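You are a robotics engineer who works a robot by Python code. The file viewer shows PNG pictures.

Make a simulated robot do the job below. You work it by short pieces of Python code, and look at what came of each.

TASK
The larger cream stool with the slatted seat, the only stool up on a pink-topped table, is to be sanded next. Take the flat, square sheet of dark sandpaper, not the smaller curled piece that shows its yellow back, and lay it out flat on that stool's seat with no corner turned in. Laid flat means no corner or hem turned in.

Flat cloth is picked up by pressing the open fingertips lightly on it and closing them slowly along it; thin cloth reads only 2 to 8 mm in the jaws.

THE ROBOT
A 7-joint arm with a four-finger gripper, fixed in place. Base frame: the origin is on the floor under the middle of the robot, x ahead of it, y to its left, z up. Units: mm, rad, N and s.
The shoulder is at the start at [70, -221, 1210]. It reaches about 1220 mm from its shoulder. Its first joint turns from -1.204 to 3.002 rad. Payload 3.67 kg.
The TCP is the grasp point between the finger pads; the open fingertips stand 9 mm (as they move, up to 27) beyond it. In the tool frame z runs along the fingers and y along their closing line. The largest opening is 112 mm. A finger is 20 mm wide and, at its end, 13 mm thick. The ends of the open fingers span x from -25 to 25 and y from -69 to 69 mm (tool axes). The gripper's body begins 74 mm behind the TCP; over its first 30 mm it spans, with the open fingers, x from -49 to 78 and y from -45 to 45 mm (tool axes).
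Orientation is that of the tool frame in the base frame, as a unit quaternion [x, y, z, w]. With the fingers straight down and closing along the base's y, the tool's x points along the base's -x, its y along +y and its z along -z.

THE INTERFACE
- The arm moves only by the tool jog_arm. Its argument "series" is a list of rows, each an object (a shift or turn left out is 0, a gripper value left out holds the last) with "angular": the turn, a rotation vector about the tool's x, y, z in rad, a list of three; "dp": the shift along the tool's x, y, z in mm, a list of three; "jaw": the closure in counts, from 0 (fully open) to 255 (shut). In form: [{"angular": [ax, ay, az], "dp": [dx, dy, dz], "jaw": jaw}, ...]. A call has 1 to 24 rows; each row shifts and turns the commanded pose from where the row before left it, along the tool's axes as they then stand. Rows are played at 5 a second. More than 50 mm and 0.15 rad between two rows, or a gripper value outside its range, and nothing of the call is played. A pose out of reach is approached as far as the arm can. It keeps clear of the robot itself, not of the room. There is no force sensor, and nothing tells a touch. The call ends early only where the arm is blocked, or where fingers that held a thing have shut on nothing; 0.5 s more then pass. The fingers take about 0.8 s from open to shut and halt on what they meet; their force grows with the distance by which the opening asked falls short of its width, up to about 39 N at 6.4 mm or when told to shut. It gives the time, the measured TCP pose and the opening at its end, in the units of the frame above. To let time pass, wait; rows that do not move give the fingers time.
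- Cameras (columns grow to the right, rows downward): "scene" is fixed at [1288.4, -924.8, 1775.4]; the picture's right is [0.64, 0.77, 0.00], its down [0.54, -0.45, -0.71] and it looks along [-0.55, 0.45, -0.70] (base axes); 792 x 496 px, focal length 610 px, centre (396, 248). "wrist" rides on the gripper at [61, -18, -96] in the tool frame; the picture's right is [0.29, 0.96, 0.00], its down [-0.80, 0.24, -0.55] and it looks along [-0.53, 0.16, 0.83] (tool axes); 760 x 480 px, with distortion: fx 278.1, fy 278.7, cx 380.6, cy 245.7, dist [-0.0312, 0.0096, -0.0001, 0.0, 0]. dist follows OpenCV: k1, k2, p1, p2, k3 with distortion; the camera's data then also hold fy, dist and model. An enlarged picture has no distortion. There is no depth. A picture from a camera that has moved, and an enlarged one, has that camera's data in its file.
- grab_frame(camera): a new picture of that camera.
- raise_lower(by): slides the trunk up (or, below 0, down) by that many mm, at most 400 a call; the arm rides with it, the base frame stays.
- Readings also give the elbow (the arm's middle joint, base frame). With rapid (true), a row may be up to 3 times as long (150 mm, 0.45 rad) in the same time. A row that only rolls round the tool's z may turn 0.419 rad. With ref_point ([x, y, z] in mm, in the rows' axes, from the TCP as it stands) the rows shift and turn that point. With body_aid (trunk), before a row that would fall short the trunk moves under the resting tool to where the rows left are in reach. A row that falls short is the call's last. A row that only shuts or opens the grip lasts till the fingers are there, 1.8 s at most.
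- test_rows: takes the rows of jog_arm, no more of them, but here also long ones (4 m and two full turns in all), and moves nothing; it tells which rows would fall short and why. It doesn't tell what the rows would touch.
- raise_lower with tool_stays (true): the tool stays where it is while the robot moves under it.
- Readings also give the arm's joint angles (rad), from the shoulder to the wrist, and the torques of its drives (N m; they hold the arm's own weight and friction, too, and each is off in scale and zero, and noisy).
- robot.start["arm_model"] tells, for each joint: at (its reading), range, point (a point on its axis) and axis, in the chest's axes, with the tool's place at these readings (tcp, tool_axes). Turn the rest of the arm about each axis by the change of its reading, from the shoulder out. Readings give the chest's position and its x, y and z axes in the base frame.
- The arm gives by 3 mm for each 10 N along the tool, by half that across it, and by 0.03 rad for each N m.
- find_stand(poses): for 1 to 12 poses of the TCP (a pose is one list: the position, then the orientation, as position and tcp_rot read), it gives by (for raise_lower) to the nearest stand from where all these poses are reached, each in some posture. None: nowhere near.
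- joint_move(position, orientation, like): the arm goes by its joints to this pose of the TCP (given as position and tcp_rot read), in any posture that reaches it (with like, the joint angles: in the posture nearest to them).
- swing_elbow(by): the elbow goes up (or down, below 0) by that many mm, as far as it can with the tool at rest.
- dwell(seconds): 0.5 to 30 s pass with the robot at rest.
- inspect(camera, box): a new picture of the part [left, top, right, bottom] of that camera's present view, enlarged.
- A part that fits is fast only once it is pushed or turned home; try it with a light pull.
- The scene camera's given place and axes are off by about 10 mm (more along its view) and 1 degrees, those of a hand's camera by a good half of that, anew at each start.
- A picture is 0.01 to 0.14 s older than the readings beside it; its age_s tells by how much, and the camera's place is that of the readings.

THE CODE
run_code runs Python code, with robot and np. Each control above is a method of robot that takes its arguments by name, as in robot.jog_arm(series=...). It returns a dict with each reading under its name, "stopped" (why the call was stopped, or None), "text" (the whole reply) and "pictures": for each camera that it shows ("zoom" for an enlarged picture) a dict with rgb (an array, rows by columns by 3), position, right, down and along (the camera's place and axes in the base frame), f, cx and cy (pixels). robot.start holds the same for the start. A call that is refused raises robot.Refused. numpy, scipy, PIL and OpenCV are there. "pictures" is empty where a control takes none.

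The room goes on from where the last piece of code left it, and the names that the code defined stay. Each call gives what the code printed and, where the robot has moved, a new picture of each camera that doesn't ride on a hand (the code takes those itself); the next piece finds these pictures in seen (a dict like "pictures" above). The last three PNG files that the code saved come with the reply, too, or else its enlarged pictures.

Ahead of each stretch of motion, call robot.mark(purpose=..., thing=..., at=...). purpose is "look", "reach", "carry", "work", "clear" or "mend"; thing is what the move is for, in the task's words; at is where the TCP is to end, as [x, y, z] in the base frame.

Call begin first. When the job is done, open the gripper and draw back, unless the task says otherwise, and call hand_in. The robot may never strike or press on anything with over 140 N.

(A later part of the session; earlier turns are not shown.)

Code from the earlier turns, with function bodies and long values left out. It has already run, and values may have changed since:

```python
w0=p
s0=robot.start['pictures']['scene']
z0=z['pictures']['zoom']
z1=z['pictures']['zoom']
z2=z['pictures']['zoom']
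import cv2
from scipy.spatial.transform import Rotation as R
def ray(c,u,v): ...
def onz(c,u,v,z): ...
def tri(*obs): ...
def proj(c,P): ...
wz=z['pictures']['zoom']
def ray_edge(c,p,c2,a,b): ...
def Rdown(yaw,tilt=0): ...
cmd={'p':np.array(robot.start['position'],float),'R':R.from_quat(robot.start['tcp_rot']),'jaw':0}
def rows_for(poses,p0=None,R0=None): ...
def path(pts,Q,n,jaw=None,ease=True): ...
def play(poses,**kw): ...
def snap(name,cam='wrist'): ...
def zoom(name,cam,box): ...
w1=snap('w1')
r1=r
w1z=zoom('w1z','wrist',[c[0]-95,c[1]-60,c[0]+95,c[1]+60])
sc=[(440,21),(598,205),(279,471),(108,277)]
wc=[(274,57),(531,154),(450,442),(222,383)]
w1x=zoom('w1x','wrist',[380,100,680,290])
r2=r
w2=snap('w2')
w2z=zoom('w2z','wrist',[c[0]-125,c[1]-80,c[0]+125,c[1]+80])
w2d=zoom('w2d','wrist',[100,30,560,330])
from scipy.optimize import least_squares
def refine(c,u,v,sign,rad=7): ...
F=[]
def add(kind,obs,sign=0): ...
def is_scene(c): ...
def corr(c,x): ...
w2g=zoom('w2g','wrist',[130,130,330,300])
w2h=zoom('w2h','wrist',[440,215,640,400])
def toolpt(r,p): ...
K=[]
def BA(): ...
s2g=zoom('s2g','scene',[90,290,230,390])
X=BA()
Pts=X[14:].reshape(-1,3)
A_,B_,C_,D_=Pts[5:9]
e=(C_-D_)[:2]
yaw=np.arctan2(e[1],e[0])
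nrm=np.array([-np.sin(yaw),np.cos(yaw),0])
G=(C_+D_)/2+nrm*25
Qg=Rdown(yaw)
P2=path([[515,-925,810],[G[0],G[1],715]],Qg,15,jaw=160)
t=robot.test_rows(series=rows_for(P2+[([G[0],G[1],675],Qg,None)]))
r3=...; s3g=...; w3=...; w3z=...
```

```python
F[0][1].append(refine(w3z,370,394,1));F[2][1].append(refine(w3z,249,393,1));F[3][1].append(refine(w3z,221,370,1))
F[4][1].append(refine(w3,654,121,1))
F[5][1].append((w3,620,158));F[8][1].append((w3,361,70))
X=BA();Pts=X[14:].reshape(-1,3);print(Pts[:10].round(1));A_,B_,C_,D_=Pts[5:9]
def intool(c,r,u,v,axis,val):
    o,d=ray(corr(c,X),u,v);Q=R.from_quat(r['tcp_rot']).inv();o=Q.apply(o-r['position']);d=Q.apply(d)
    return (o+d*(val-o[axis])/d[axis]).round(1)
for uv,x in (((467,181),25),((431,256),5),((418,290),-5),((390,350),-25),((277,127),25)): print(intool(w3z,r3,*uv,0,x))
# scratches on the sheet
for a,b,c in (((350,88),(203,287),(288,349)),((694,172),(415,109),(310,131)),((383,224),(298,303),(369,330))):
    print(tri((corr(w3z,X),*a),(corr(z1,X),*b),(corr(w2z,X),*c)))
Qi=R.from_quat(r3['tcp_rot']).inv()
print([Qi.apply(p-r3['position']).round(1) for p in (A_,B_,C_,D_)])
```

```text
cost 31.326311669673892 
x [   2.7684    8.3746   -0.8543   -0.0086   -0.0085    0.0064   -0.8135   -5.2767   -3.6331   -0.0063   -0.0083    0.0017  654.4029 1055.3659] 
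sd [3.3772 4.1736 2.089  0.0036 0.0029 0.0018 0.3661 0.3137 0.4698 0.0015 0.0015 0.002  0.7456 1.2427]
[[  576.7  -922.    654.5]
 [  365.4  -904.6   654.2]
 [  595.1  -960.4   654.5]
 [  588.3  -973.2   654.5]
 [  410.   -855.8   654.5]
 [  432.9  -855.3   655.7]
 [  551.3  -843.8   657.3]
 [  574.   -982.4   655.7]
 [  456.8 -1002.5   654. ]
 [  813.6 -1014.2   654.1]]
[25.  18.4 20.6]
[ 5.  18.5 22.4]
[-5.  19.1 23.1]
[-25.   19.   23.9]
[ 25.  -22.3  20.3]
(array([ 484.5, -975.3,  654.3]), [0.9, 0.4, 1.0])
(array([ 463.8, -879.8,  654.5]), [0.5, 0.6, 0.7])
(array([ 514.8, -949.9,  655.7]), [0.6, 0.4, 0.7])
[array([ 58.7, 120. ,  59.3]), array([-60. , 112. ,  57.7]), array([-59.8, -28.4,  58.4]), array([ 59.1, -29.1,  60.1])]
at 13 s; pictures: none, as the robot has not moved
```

```python
for c,P,uv,s in K[:8]:
    x=round(R.from_quat(r2['tcp_rot']).inv().apply(P-r2['position'])[0]);print(intool(c,r2,*uv,0,x))
for c,r in ((w0,robot.start),(w1,r1),(w2,r2),(w3,r3)):
    Qi=R.from_quat(r['tcp_rot']).inv();print(Qi.apply(c['position']-np.array(r['position'])).round(1),Qi.apply(c['along']).round(4),Qi.apply(c['right']).round(4))
# joint caps: base pivots and knuckles
for xx in (25,26):
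  print('open',[intool(w2,r2,*uv,0,xx) for uv in ((228,402),(588,453),(118,200),(625,320))])
  print('41',[intool(w3,r3,*uv,0,xx) for uv in ((228,402),(588,453),(293,205),(503,257))])
print(intool(s3g,r3,330,345,0,-25),intool(s3g,r3,427,265,0,-25))
```

```text
[ 25.  -56.2   8.7]
[  5.  -55.9   8.4]
[ -5.  -56.4   9.5]
[-25.  -55.8   8.3]
[25.  56.9  9.3]
[ 5.  56.6  9.2]
[-5.  57.1  9.3]
[-25.   56.3   8.6]
[ 59.1 -17.4 -97.5] [-0.5284  0.1606  0.8337] [ 0.2876  0.9577 -0.0022]
[ 60.3 -17.2 -95.1] [-0.5327  0.1601  0.831 ] [0.2882 0.9576 0.0002]
[ 61.5 -16.9 -95.7] [-0.531   0.1588  0.8323] [ 0.2863  0.9582 -0.0002]
[ 59.4 -18.4 -96.6] [-0.5292  0.1582  0.8336] [0.287  0.958  0.0004]
open [array([ 25. , -28.7, -77.1]), array([ 25. ,  29.1, -77.3]), array([ 25. , -70.5, -38.3]), array([ 25. ,  71.4, -38.3])]
41 [array([ 25. , -29.7, -78.9]), array([ 25. ,  25.3, -78.9]), array([ 25. , -35.8, -24.6]), array([ 25. ,  32.2, -23.2])]
open [array([ 26. , -28.5, -77.5]), array([ 26. ,  28. , -77.7]), array([ 26. , -69.3, -39.6]), array([ 26. ,  69.3, -39.7])]
41 [array([ 26. , -29.5, -79.3]), array([ 26. ,  24.2, -79.4]), array([ 26. , -35.4, -26.4]), array([ 26. ,  30.9, -25. ])]
[-25.  -22.3  29.7] [-25.   20.8  28.6]
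at 13 s; pictures: none, as the robot has not moved
```

```python
x,y=cmd['p'][:2]
r4=play([([x,y-0.5,z],Qg,None) for z in (705,696,689,684.5,682,680)])
w4=snap('w4');w4z=zoom('w4z','wrist',[240,110,560,330]);s4g=zoom('s4g','scene',[80,390,210,480])
```

```text
stopped None cmd [ 510.3 -966.6  680. ] pos [511.6, -964.5, 683.6] roterr [-0.     0.002 -0.002] open 41.2
  q [2.574, 1.031, -0.506, 1.248, -0.524, -0.862, -0.878] tau [23.25, -41.49, 8.78, -9.85, 0.64, 0.16, -0.74] chest [0.0, -20.5, 1012.4]
at 15 s; pictures: scene, w4.png, w4z.png, s4g.png
```

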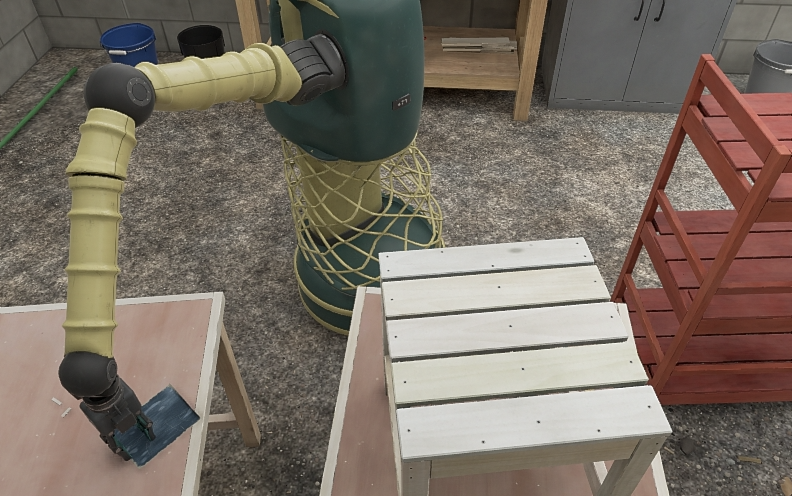

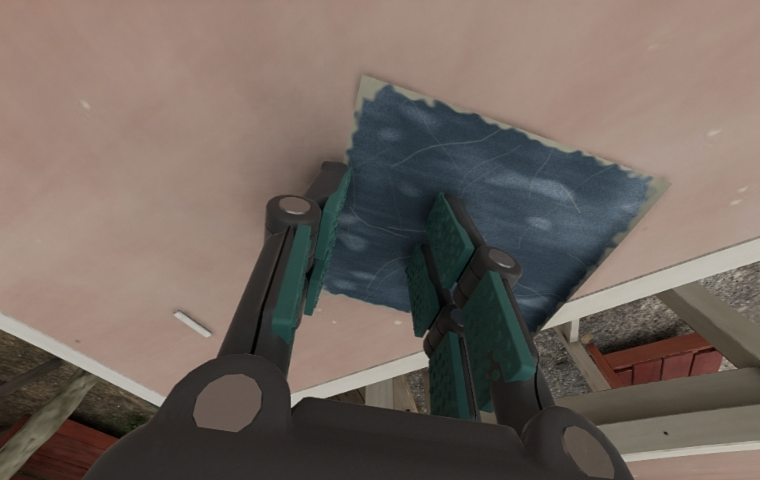

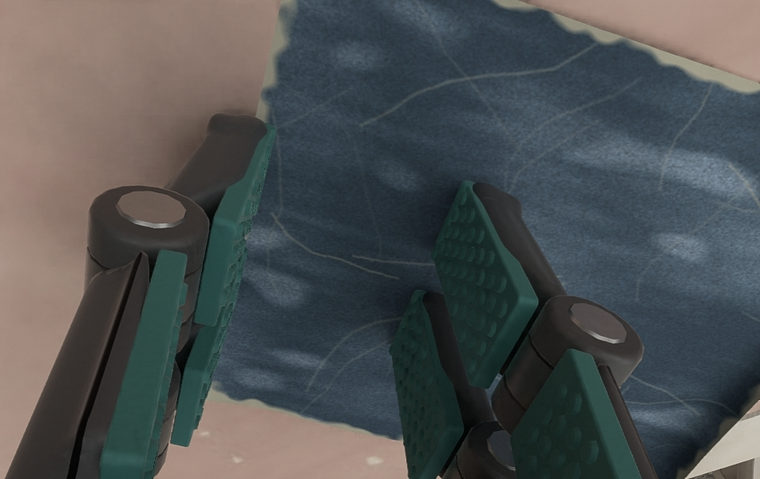

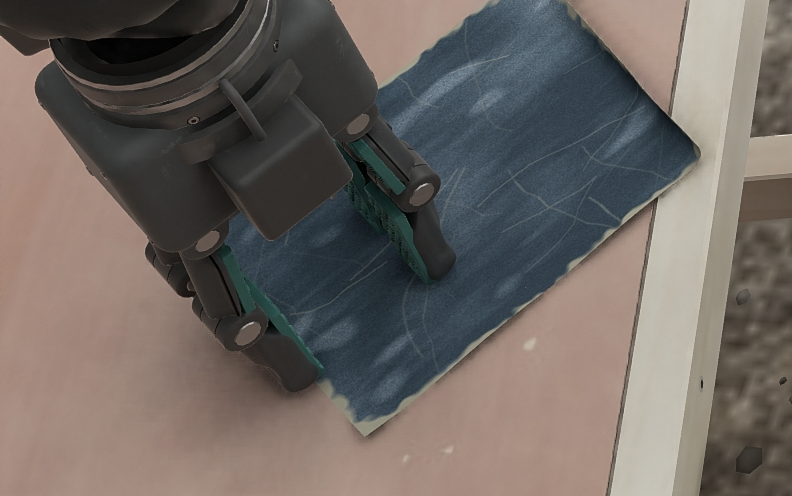

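```python
r5=play([(cmd['p'],Qg,j) for j in np.linspace(160,255,12)[1:]])
w5=snap('w5');w5z=zoom('w5z','wrist',[240,60,600,330]);s5g=zoom('s5g','scene',[80,385,210,480])
```

```text
stopped None cmd [ 510.3 -966.6  680. ] pos [512.8, -964.1, 681.7] roterr [ 0.006 -0.001 -0.   ] open 1.6
  q [2.524, 1.066, -0.457, 1.192, -0.517, -0.892, -0.904] tau [22.76, -39.27, 6.98, -10.33, 0.05, 0.67, -0.67] chest [-0.8, -4.3, 1011.6]
at 24 s; pictures: scene, w5.png, w5z.png, s5g.png
```

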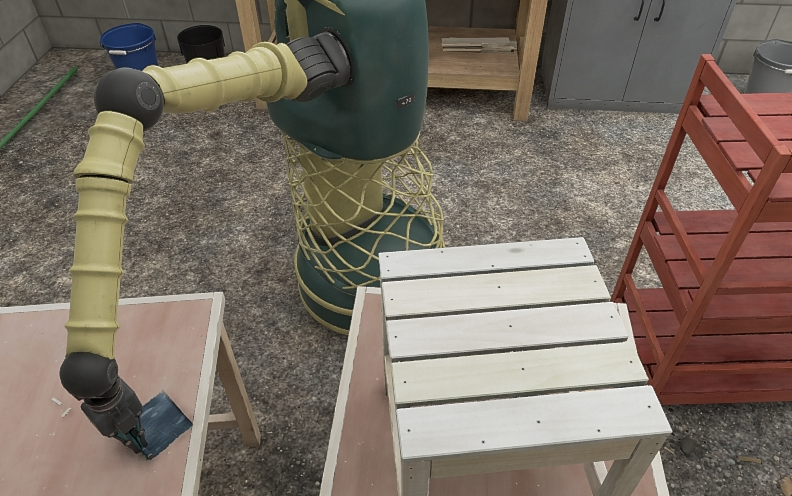

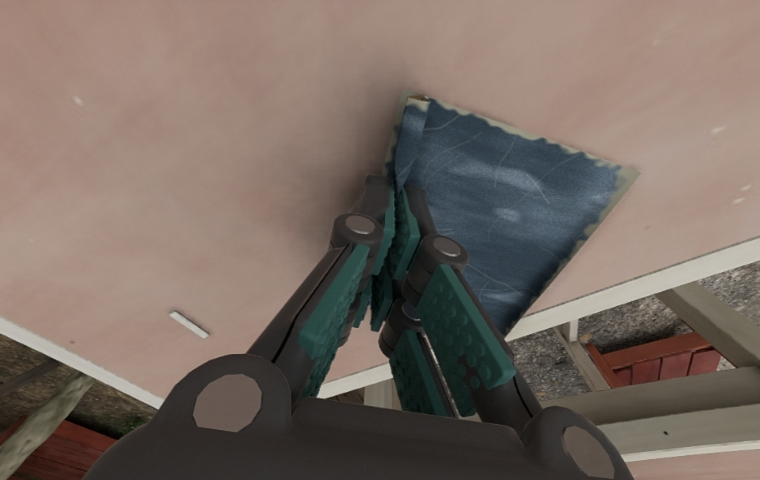

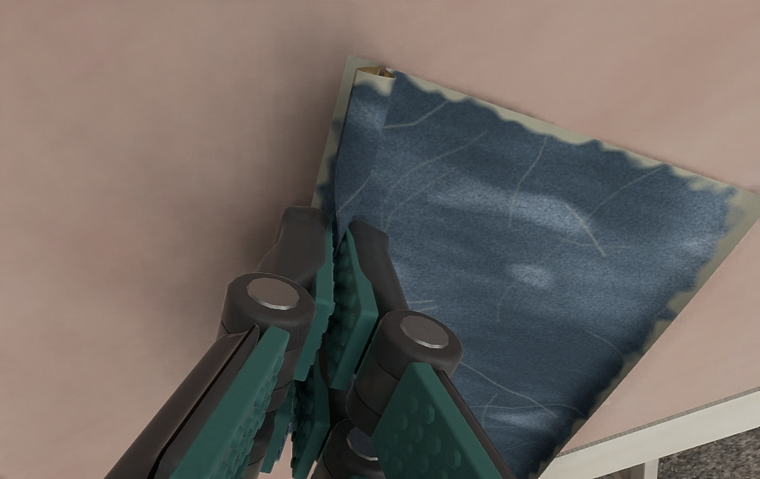

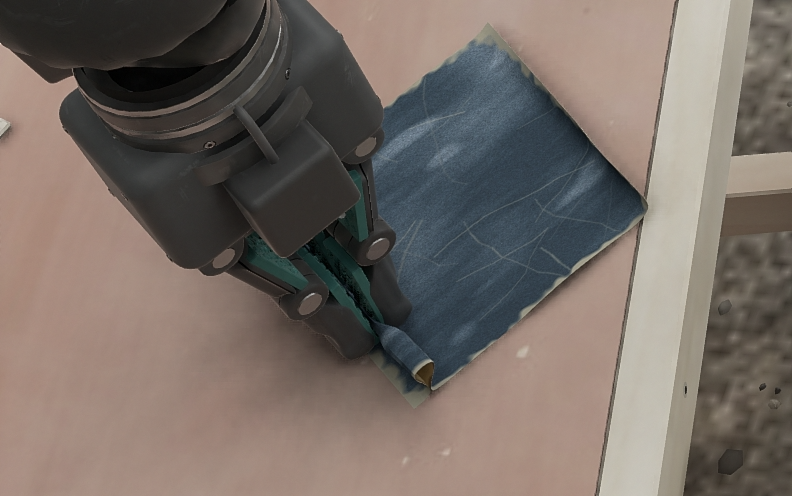

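```python
seat=np.array([onz(corr(z2,X),*p,1055.5) for p in [(143,59),(511,31),(669,380),(183,430)]]);SC=seat.mean(0)
u=(seat[1]-seat[0]+seat[2]-seat[3]);u/=np.linalg.norm(u);print(seat.round(),SC,np.degrees(np.arctan2(u[1],u[0])))
robot.mark(purpose="carry",thing="flat sheet of dark sandpaper",at=[float(v) for v in SC-50*u+[0,0,28]])
r6=play(path([[509,-960,730],[505,-920,860]],Qg,10))
w6=snap('w6');c=proj(corr(s0,X),cmd['p']+[0,0,-60]);s6g=zoom('s6g','scene',[c[0]-90,c[1]-60,c[0]+90,c[1]+60]);w6z=zoom('w6z','wrist',[240,60,600,330])
```

```text
[[ 730. -507. 1056.]
 [ 922. -221. 1056.]
 [1217. -420. 1056.]
 [1027. -707. 1056.]] [ 973.88042186 -463.74753913 1055.5       ] 56.25481386333046
stopped None cmd [ 505. -920.  860.] pos [505.2, -928.1, 851.1] roterr [ 0.008  0.003 -0.002] open 1.6
  q [2.779, 0.791, -0.707, 1.37, -0.346, -0.976, -0.949] tau [24.5, -44.52, 7.52, -14.99, 0.32, 0.19, -0.74] chest [-0.8, -15.9, 1011.0]
at 28 s; pictures: scene, w6.png, s6g.png, w6z.png
```

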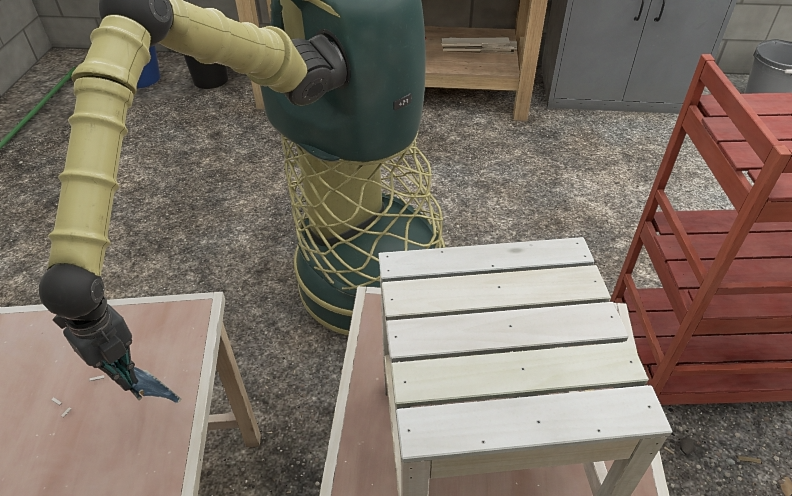

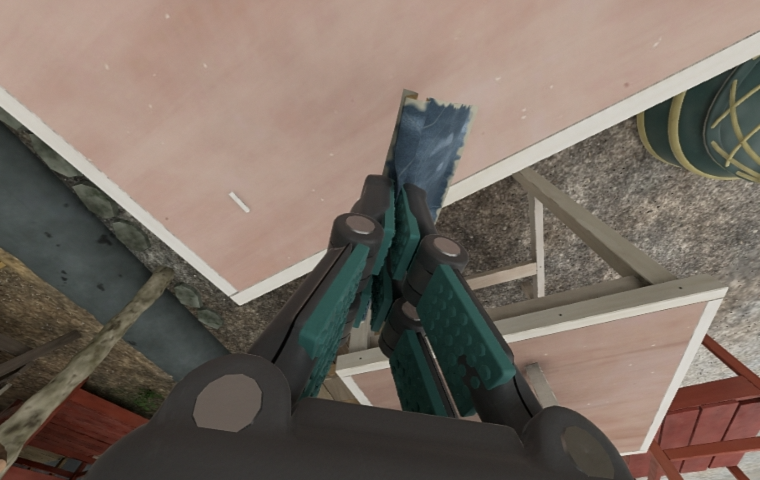

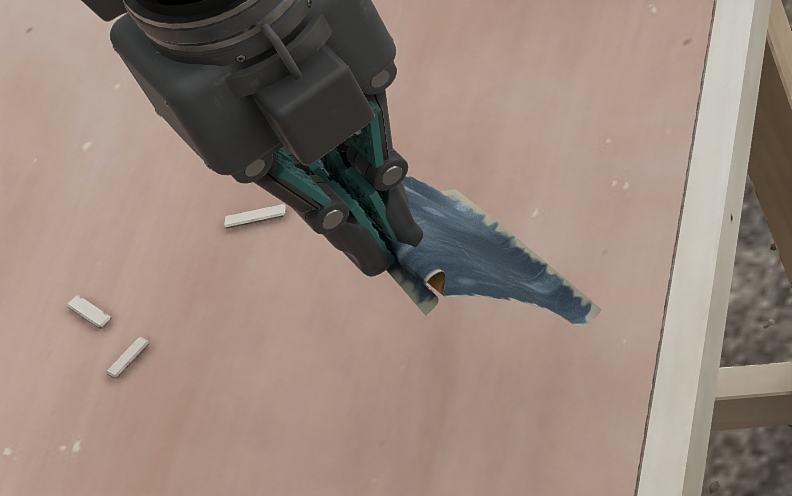

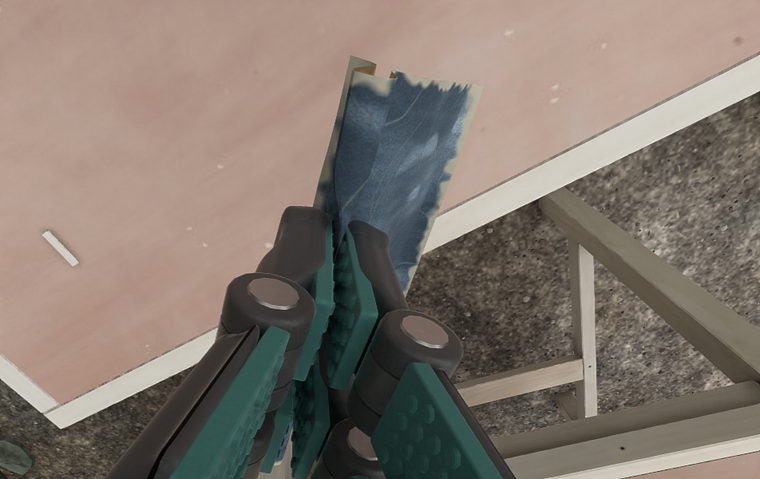

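```python
print(r6['text'])
w6b=robot.grab_frame(camera='wrist')['pictures']['wrist']
camT=np.array([60.2,-17.5,-96.2])
def pose_from_cam(c):
    M=np.array([c['right'],c['down'],c['along']]).T
    rt=np.array([0.2873,0.9579,0]);al=np.array([-0.5303,0.1594,0.8327]);Mt=np.array([rt,np.cross(al,rt),al]).T
    Q=R.from_matrix(M@Mt.T);return {'position':np.array(c['position'])-Q.apply(camT),'tcp_rot':Q.as_quat()}
for c in (w5,w6,w6z,w6b): print(pose_from_cam(c))
rr=pose_from_cam(w6z);Qi=R.from_quat(rr['tcp_rot']).inv()
t=tri((corr(w6z,X),482,84),(corr(s6g,X),455,189));print(t,Qi.apply(t[0]-rr['position']))
print(intool(w6z,rr,482,84,0,60),intool(s6g,rr,455,189,0,60),intool(s6g,rr,602,310,0,-58),intool(s6g,rr,427,316,0,-58),intool(w6z,rr,350,56,0,60))
for uv in ((443,295),(480,296),(520,301),(560,317),(588,324)): print(intool(s6g,rr,*uv,0,-58))
Qs=Rdown(np.arctan2(u[1],u[0])-np.pi/2);q=list(Qs.as_quat())
for L in ([SC+[0,0,150]-0*u,SC-55*u+[0,0,28]],[[600,-760,1200],[780,-620,1230],SC+[0,0,150],SC-55*u+[0,0,28]]):
    print(robot.find_stand(poses=[[float(v) for v in P]+q for P in L])['text'])
```

```text
time: 27.6
position: [505.2, -928.1, 851.1]
tcp_rot: [-0.082, 0.997, 0.004, -0.001]
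opening: 1.6
joint angles: [2.779, 0.791, -0.707, 1.37, -0.346, -0.976, -0.949]
joint torques: [24.5, -44.52, 7.52, -14.99, 0.32, 0.19, -0.74]
elbow: [219.0, -609.0, 1325.3]
joints allow a turn about the tool's z of: [4.712, -2.269]
trunk travel left (down, up): [-458.0, 382.0]
chest position: [-0.8, -15.9, 1011.0]
chest axes: [[1.0, 0.0, -0.0002], [0.0, 0.9999, 0.0161], [0.0002, -0.0161, 0.9999]]
{'position': array([ 512.96076108, -963.91094271,  684.95413969]), 'tcp_rot': array([-0.08325481,  0.99652067,  0.00389251, -0.0002013 ])}
{'position': array([ 505.92205604, -928.39711315,  852.50637425]), 'tcp_rot': array([-0.08277304,  0.99656119,  0.00375586, -0.0005537 ])}
{'position': array([ 507.16750174, -924.67019585,  858.1669073 ]), 'tcp_rot': array([-0.0833005 ,  0.99652293,  0.00152327, -0.00087209])}
{'position': array([ 507.16750174, -924.67019585,  858.1669073 ]), 'tcp_rot': array([-0.0833005 ,  0.99652293,  0.00152327, -0.00087209])}
(array([ 439.9, -884.3,  740.2]), [1.4, 1.4]) [ 59.45632483  50.60215905 118.21686706]
[ 60.   48.3 106.8] [ 60.   49.4 119.7] [-58.   54.7 108.2] [-58.   -9.5  31.1] [ 60.  -10.6  12.4]
[-58.   -0.   26.2]
[-58.   12.5  42.8]
[-58.   25.7  63.6]
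[-58.   37.3  92. ]
[-58.   46.6 110. ]
by: 300.0
by: 300.0
at 28 s; pictures: scene
```

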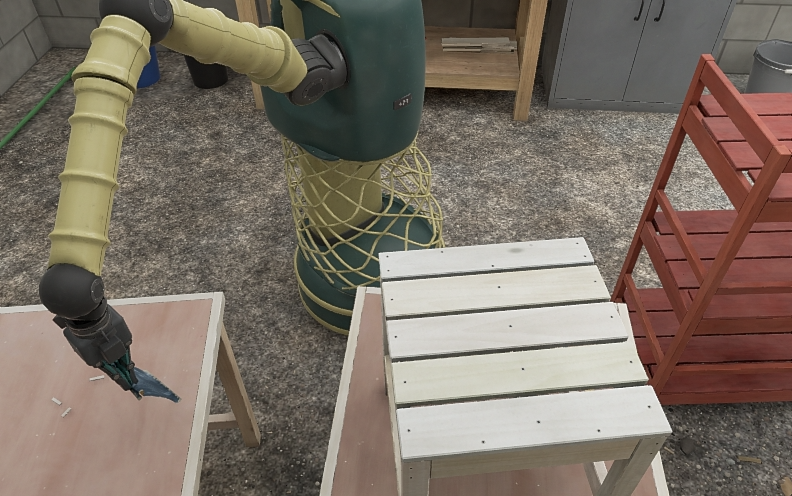

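```python
r7=robot.raise_lower(by=300);print(r7['text'])
print(cmd['p']+[0,0,300])
cmd['p']=np.array(r7['position'],float)
P3=path([[620,-790,1215],[820,-580,1235],SC+25*u+[0,0,140]],Qs,22)
print(max(np.linalg.norm(r['dp']) for r in rows_for(P3)))
print(robot.test_rows(series=rows_for(P3+[(SC-48*u+[0,0,28],Qs,None)]))['text'])
w7=snap('w7')
```

```text
time: 32.1
position: [505.9, -925.7, 1154.9]
tcp_rot: [-0.083, 0.997, 0.002, -0.001]
opening: 1.6
joint angles: [2.779, 0.782, -0.71, 1.382, -0.34, -0.969, -0.948]
joint torques: [23.65, -43.26, 7.35, -14.85, 0.37, 0.17, -0.74]
elbow: [218.7, -605.5, 1629.2]
trunk travel left (down, up): [-758.0, 82.0]
chest position: [-0.1, -17.2, 1311.5]
chest axes: [[1.0, 0.0, -0.0004], [0.0, 0.9999, 0.0131], [0.0004, -0.0131, 0.9999]]
[ 505. -920. 1160.]
41.008492622579595
every row is in reach
at 32 s; pictures: scene, w7.png
```

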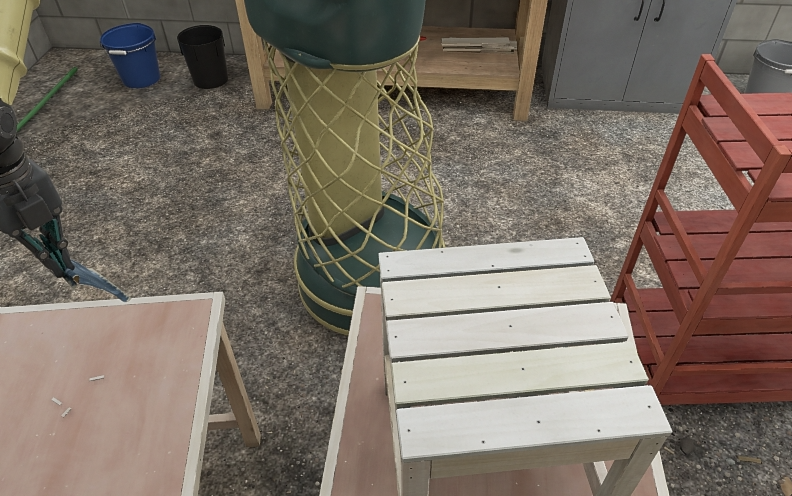

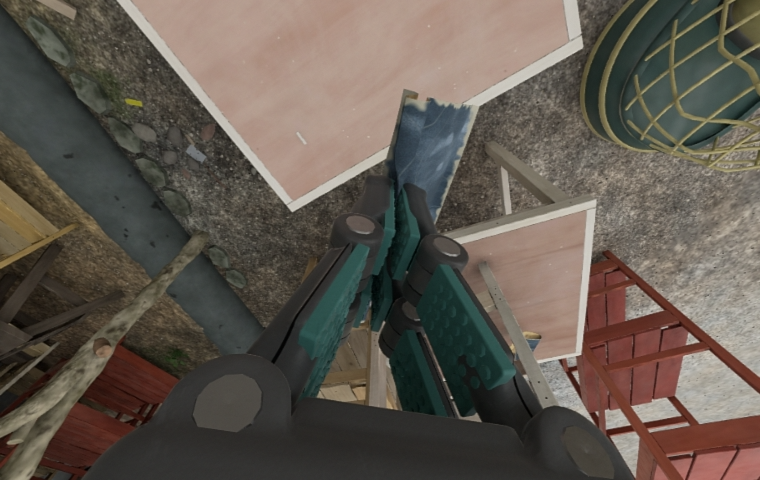

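```python
r8=play(P3)
w8=snap('w8');c=proj(corr(s0,X),cmd['p']+[0,0,-70]);s8g=zoom('s8g','scene',[c[0]-160,c[1]-100,c[0]+160,c[1]+100]);w8z=zoom('w8z','wrist',[130,0,630,320])
print(pose_from_cam(w8z))
```

```text
stopped None cmd [ 987.8 -443.  1195.5] pos [988.2, -437.9, 1202.6] roterr [-0.003  0.005  0.002] open 1.6
  q [2.066, 0.136, -0.279, 0.785, 0.187, -1.293, 0.283] tau [55.1, -7.14, -0.67, -17.31, 0.39, 0.21, -0.7] chest [0.7, 0.6, 1308.3]
{'position': array([ 989.97262637, -438.55359977, 1201.40001648]), 'tcp_rot': array([ 0.29052513,  0.95686391, -0.00088912, -0.0024134 ])}
at 39 s; pictures: scene, w8.png, s8g.png, w8z.png
```

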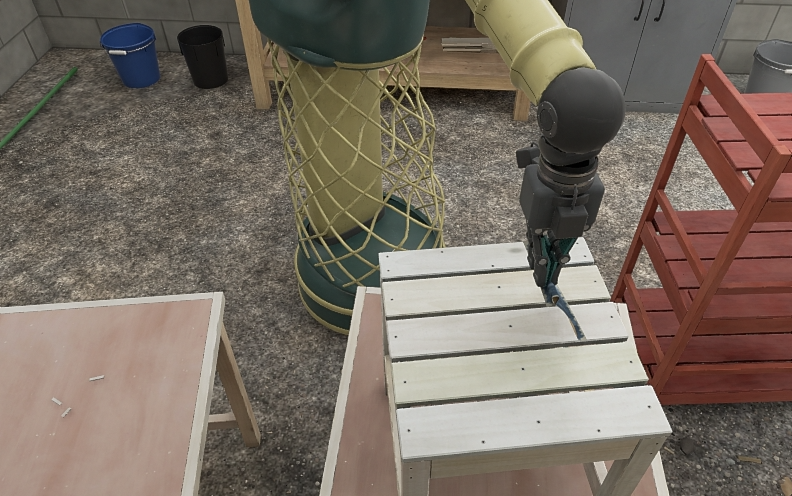

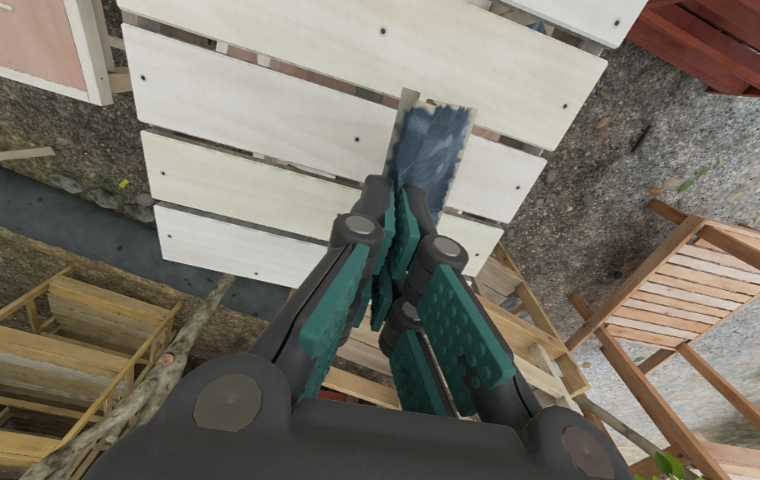

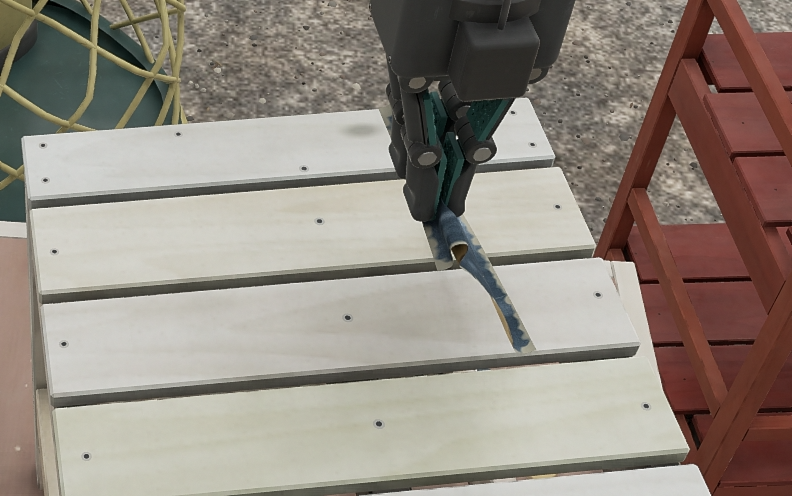

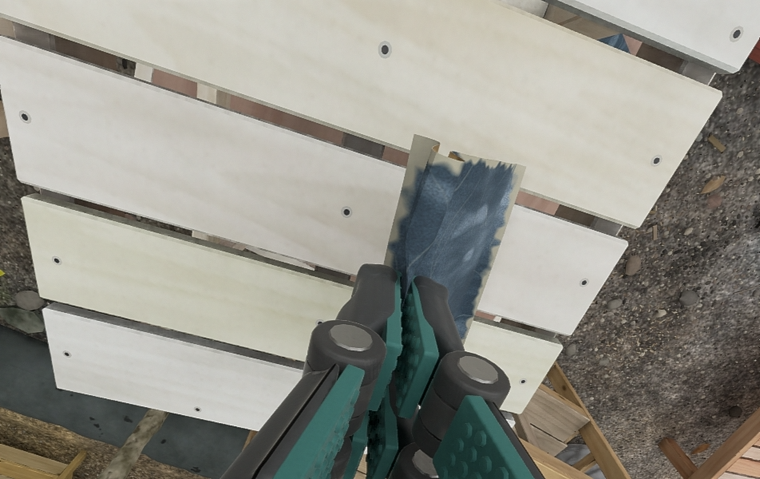

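```python
cmd['p']=cmd['p']+np.array([505,-920,1160])-np.array(r7['position'])
for i,uv in ((17,(24,117)),(18,(56,260)),(19,(66,354)),(21,(736,34)),(22,(657,160)),(23,(584,283))): F[i][1].append(refine(w8z,*uv,-1,4))
for a,b in (((358,120),(385,49)),((379,190),(346,212)),((596,255),(523,381))): F.append(('s',[refine(z2,*a,-1,4),refine(w8z,*b,-1,4)]))
X=BA();Pts=X[14:].reshape(-1,3);print(Pts[-3:].round(1),SC,cmd['p'])
for k,o in F[13:]: print(tri(*[(corr(c,X),a,b) for c,a,b in o]))
rr={'position':cmd['p'],'tcp_rot':r8['tcp_rot']}
print(intool(s8g,rr,536,350,0,-59),intool(s8g,rr,437,270,0,-59))
```

```text
cost 35.05839959735961 
x [  -3.4234    8.1833   -0.8782   -0.0097   -0.0036    0.0082   -0.1948   -5.3331   -3.5765   -0.0065   -0.0112    0.005   654.7725 1054.5557] 
sd [2.1659 2.7851 1.5947 0.0026 0.002  0.0014 0.33   0.2975 0.5368 0.0014 0.0011 0.0013 0.7364 0.8586]
[[ 906.8 -412.5 1054.6]
 [ 970.3 -455.3 1054.6]
 [1120.8 -373.4 1054.6]] [ 973.88042186 -463.74753913 1055.5       ] [ 986.86793118 -437.25963195 1200.6       ]
(array([ 743.4, -503.3, 1054.5]), [0.1, 0.1])
(array([ 768.8, -521.8, 1054.6]), [0.0, 0.0])
(array([ 793.4, -427.7, 1054.5]), [0.1, 0.1])
(array([ 819. , -555.6, 1054.6]), [0.1, 0.1])
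(array([ 876.9, -596. , 1054.8]), [0.0, 0.3, 0.3])
(array([ 943.4, -635.1, 1054.7]), [0.1, 0.4, 0.4])
(array([1001. , -677.6, 1054.5]), [0.1, 0.4, 0.4])
(array([ 923.6, -241.9, 1054.4]), [0.4, 0.4])
(array([ 950.8, -256.1, 1054.5]), [0.2, 0.4, 0.1])
(array([ 993.4, -288.2, 1050.4]), [2.8, 5.9, 3.4])
(array([1055.2, -327.6, 1054.3]), [0.2, 0.3, 0.4])
(array([ 906.9, -412.5, 1054.7]), [0.1, 0.1])
(array([ 970.3, -455.3, 1055. ]), [0.2, 0.2])
(array([1120.8, -373.4, 1054.7]), [0.3, 0.3])
[-59.   62.3 106.8] [-59.   -7.2  28.5]
at 39 s; pictures: none, as the robot has not moved
```

```python
SC=np.array([973.0,-461.5,1054.6])
P4=path([SC+a*u+[0,0,h] for a,h in ((20,115),(-5,88),(-28,63),(-43,42),(-47,28.3))],Qs,18)
r9=play(P4)
w9=snap('w9');s9g=zoom('s9g','scene',[420,270,620,395]);w9z=zoom('w9z','wrist',[280,50,680,350])
```

```text
stopped None cmd [ 946.9 -500.6 1082.9] pos [948.3, -501.4, 1082.8] roterr [-0.     0.006  0.002] open 1.6
  q [2.026, 0.209, -0.276, 0.955, 0.176, -1.08, 0.197] tau [54.44, -8.2, -0.51, -16.34, 0.43, 0.35, -0.73] chest [1.0, 0.3, 1308.3]
at 43 s; pictures: scene, w9.png, s9g.png, w9z.png
```

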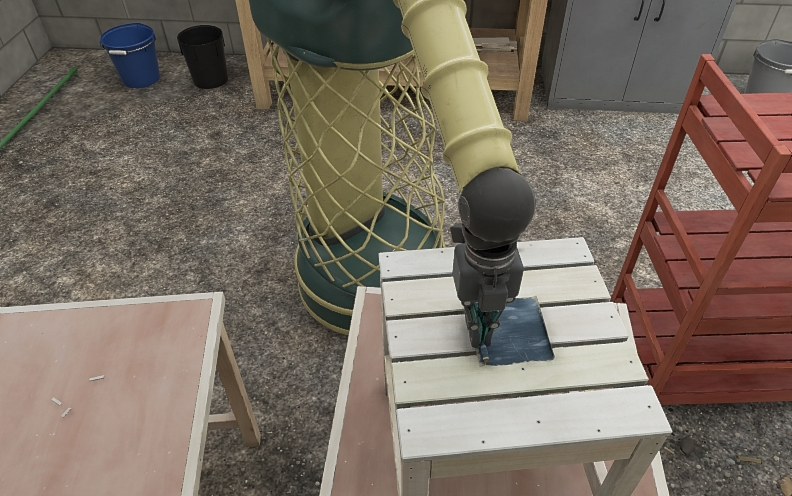

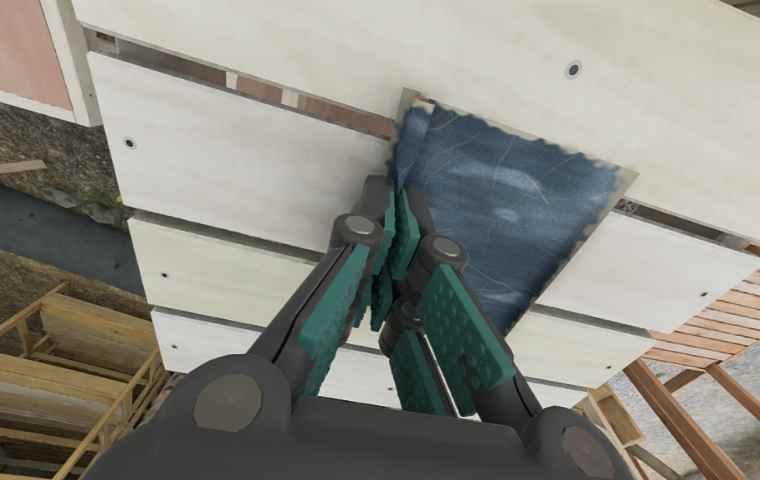

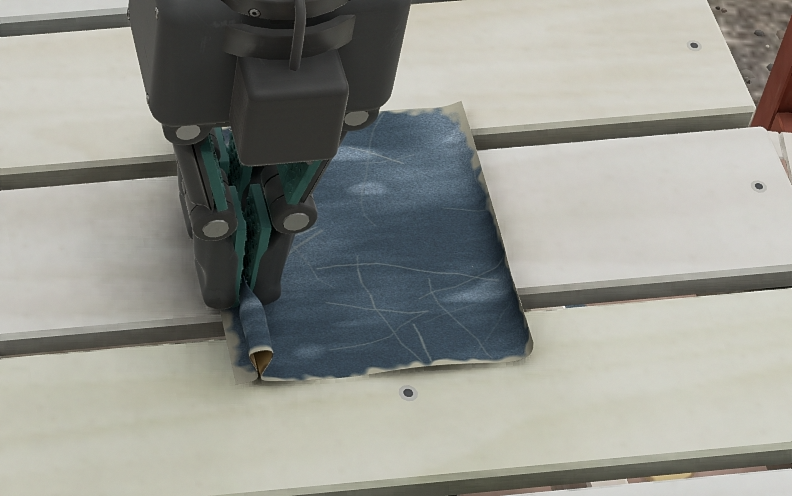

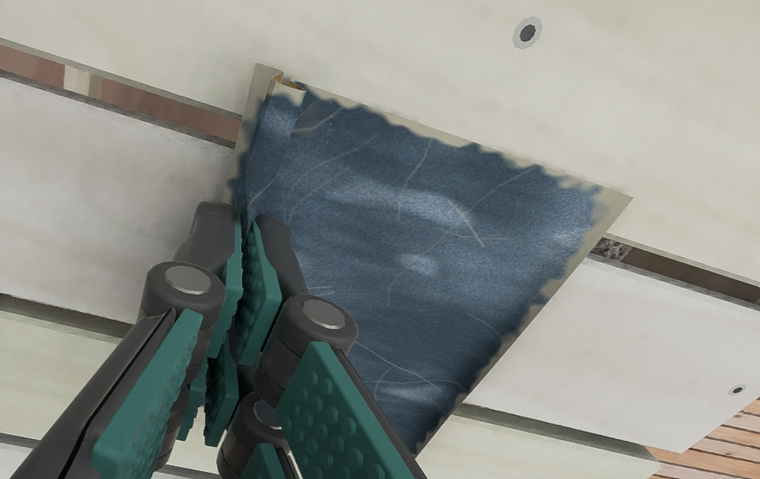

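```python
robot.mark(purpose="clear",thing="flat sheet of dark sandpaper",at=[860,-470,1260])
r10=play([(cmd['p'],Qs,j) for j in (225,211,197,183,169,156)])
w10=snap('w10');s10g=zoom('s10g','scene',[420,270,620,395]);w10z=zoom('w10z','wrist',[280,50,680,350])
```

```text
stopped None cmd [ 946.9 -500.6 1082.9] pos [949.0, -502.4, 1081.9] roterr [0.005 0.003 0.   ] open 43.4
  q [2.026, 0.211, -0.274, 0.951, 0.178, -1.079, 0.195] tau [53.51, -7.87, -0.59, -15.76, 0.42, 0.26, -0.76] chest [0.8, 0.3, 1308.3]
at 45 s; pictures: scene, w10.png, s10g.png, w10z.png
```

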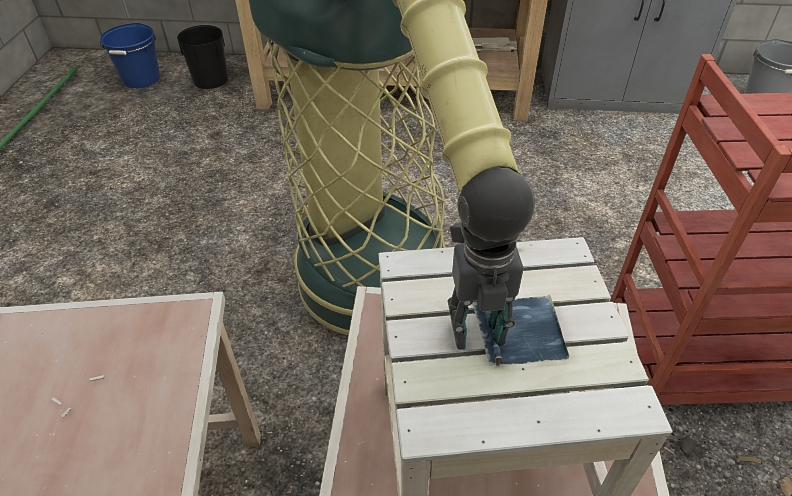

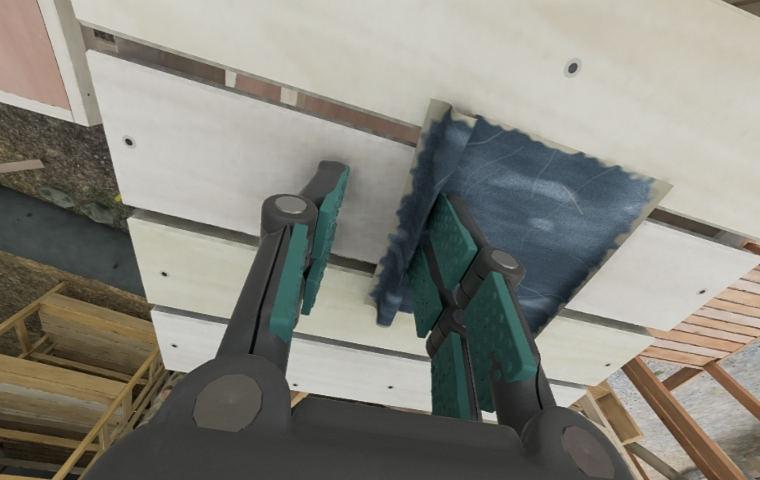

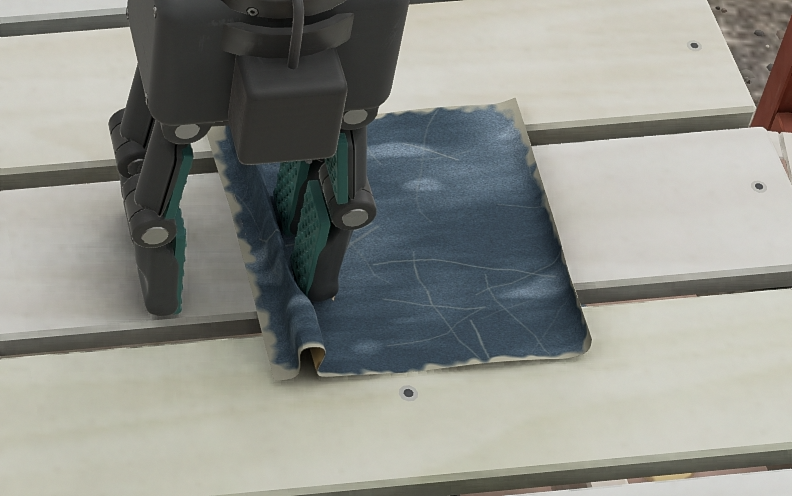

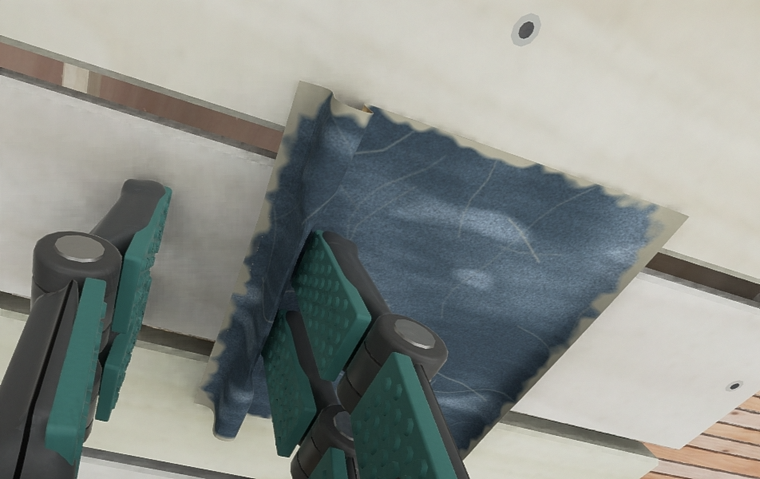

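```python
r11=robot.dwell(seconds=1.5);print(r11['position'],r11['joint torques'])
s11g=zoom('s11g','scene',[440,285,590,380]);w11z=zoom('w11z','wrist',[280,50,680,350])
```

```text
[949.0, -502.4, 1081.9] [54.22, -8.53, -0.95, -15.02, 0.34, 0.24, -0.77]
at 46 s; pictures: scene, s11g.png, w11z.png
```

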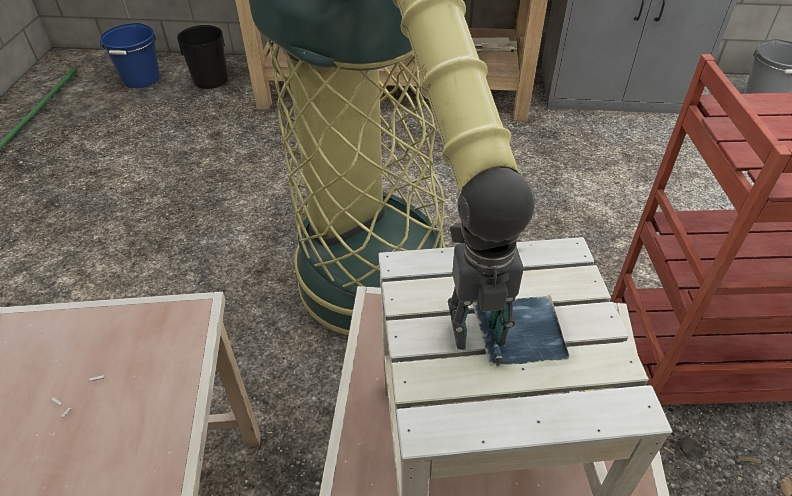

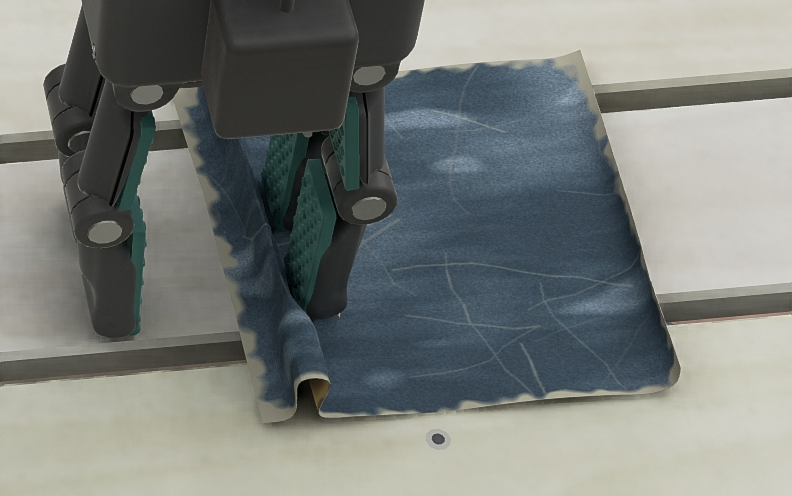

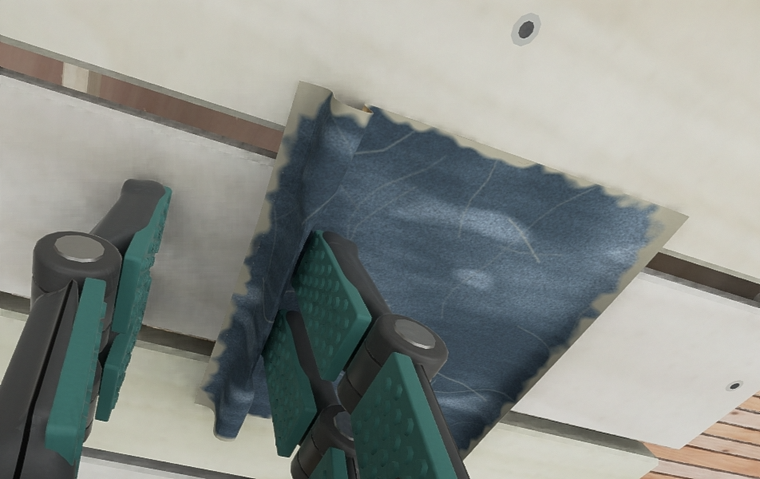

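```python
p=cmd['p'].copy()
r12=play([(p+a*u+[0,0,h],Qs,None) for a,h in ((0,2),(0.5,5),(1.5,10),(2.5,17),(3,25),(3,32))])
w12=snap('w12');s12g=zoom('s12g','scene',[440,285,590,380]);w12z=zoom('w12z','wrist',[280,50,680,350])
```

```text
stopped None cmd [ 948.6 -498.1 1114.9] pos [950.5, -499.4, 1115.2] roterr [0.005 0.003 0.   ] open 43.4
  q [2.056, 0.204, -0.279, 0.941, 0.171, -1.119, 0.204] tau [53.79, -8.26, -0.81, -16.43, 0.33, 0.29, -0.75] chest [0.6, 0.4, 1308.3]
at 48 s; pictures: scene, w12.png, s12g.png, w12z.png
```

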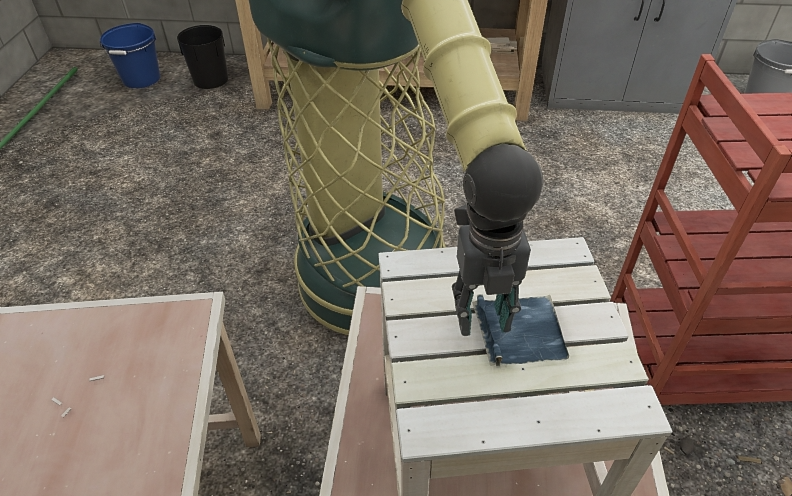

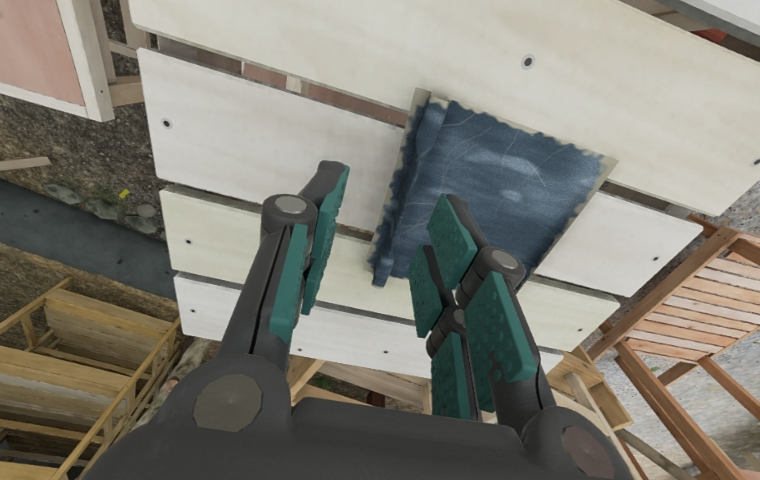

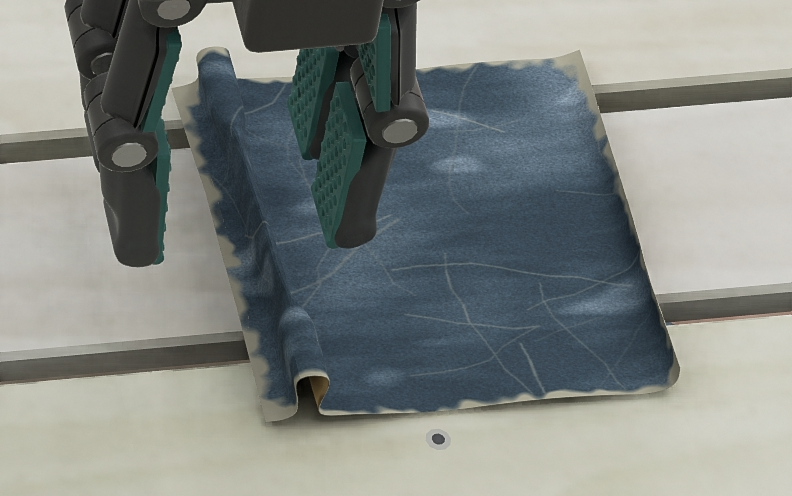

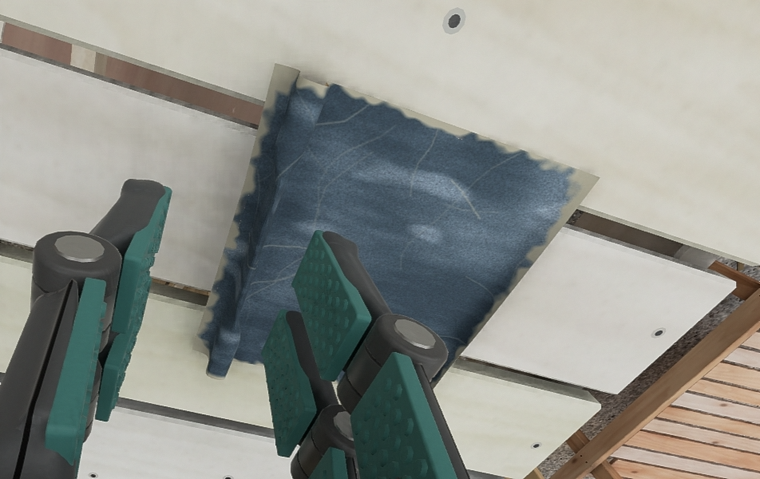

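```python
a1=zoom('a1','scene',[455,288,555,372]);a2=zoom('a2','wrist',[330,75,530,200]);a3=zoom('a3','wrist',[290,175,490,300])
rr=pose_from_cam(a2);print(rr)
v=np.array([u[1],-u[0],0])
def uvz(P): P=np.array(P)-SC; return np.round([P@u,P@v,P[2]],1)
for n,a,b in (('D',(171,87),(276,63)),('A',(581,50),(599,177)),('C',(264,421),(197,336)),('ridgeC',(310,371),(216,377)),('ridgeD',(213,48),(312,90))):
    t=tri((corr(s12g,X),*a),(corr(w12z,X),*b));print(n,uvz(t[0]),t[1])
for uv in ((276,63),(257,128),(240,190),(222,250),(208,295),(197,336)): print(uvz(onz(corr(w12z,X),*uv,1055.6)))
for uv in ((171,87),(192,160),(222,255),(246,340),(264,421),(297,412),(322,413),(680,380)): print('s',uvz(onz(corr(s12g,X),*uv,1055.6)))
print(uvz(cmd['p']),uvz(r12['position']),uvz(rr['position']))
for uv,x in (((318,231),25),((291,285),5),((281,311),-5),((262,357),-25),((171,190),25)): print(intool(w12z,rr,*uv,0,x))
print(intool(s12g,rr,163,263,0,-25),intool(s12g,rr,117,264,0,-25),intool(s12g,rr,327,246,0,-25),intool(s12g,rr,372,243,0,-25))
```

```text
{'position': array([ 951.94668111, -499.19407326, 1114.58003811]), 'tcp_rot': array([ 0.28988438,  0.95706105,  0.00052848, -0.00095272])}
D [-43.5 -56.8   0.9] [0.3, 0.3]
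A [ 78.  -55.9   2.1] [0.5, 0.5]
C [-39.9  56.5  -3.6] [0.3, 0.3]
ridgeC [-30.2  57.7  19.7] [0.2, 0.2]
ridgeD [-33.5 -54.1  20. ] [0.5, 0.5]
[-43.8 -56.8   1. ]
[-43.3 -37.2   1. ]
[-42.4 -15.6   1. ]
[-42.    9.2   1. ]
[-41.8  30.8   1. ]
[-40.8  53.    1. ]
s [-43.2 -56.7   1. ]
s [-42.5 -29.4   1. ]
s [-40.8   4.5   1. ]
s [-40.1  33.3   1. ]
s [-40.8  59.4   1. ]
s [-31.4  57.6   1. ]
s [-24.9  58.6   1. ]
s [72.6 58.8  1. ]
[-44.   -0.   60.3] [-44.    2.3  60.6] [-43.    3.4  60. ]
[25.  21.3 21.9]
[ 5.  20.9 23.5]
[-5.  21.2 23. ]
[-25.   21.5  22.5]
[ 25.  -22.5  21.6]
[-25.  -21.4  27.4] [-25.  -33.9  25.9] [-25.   22.6  26.5] [-25.   34.8  27. ]
at 48 s; pictures: a1.png, a2.png, a3.png
```

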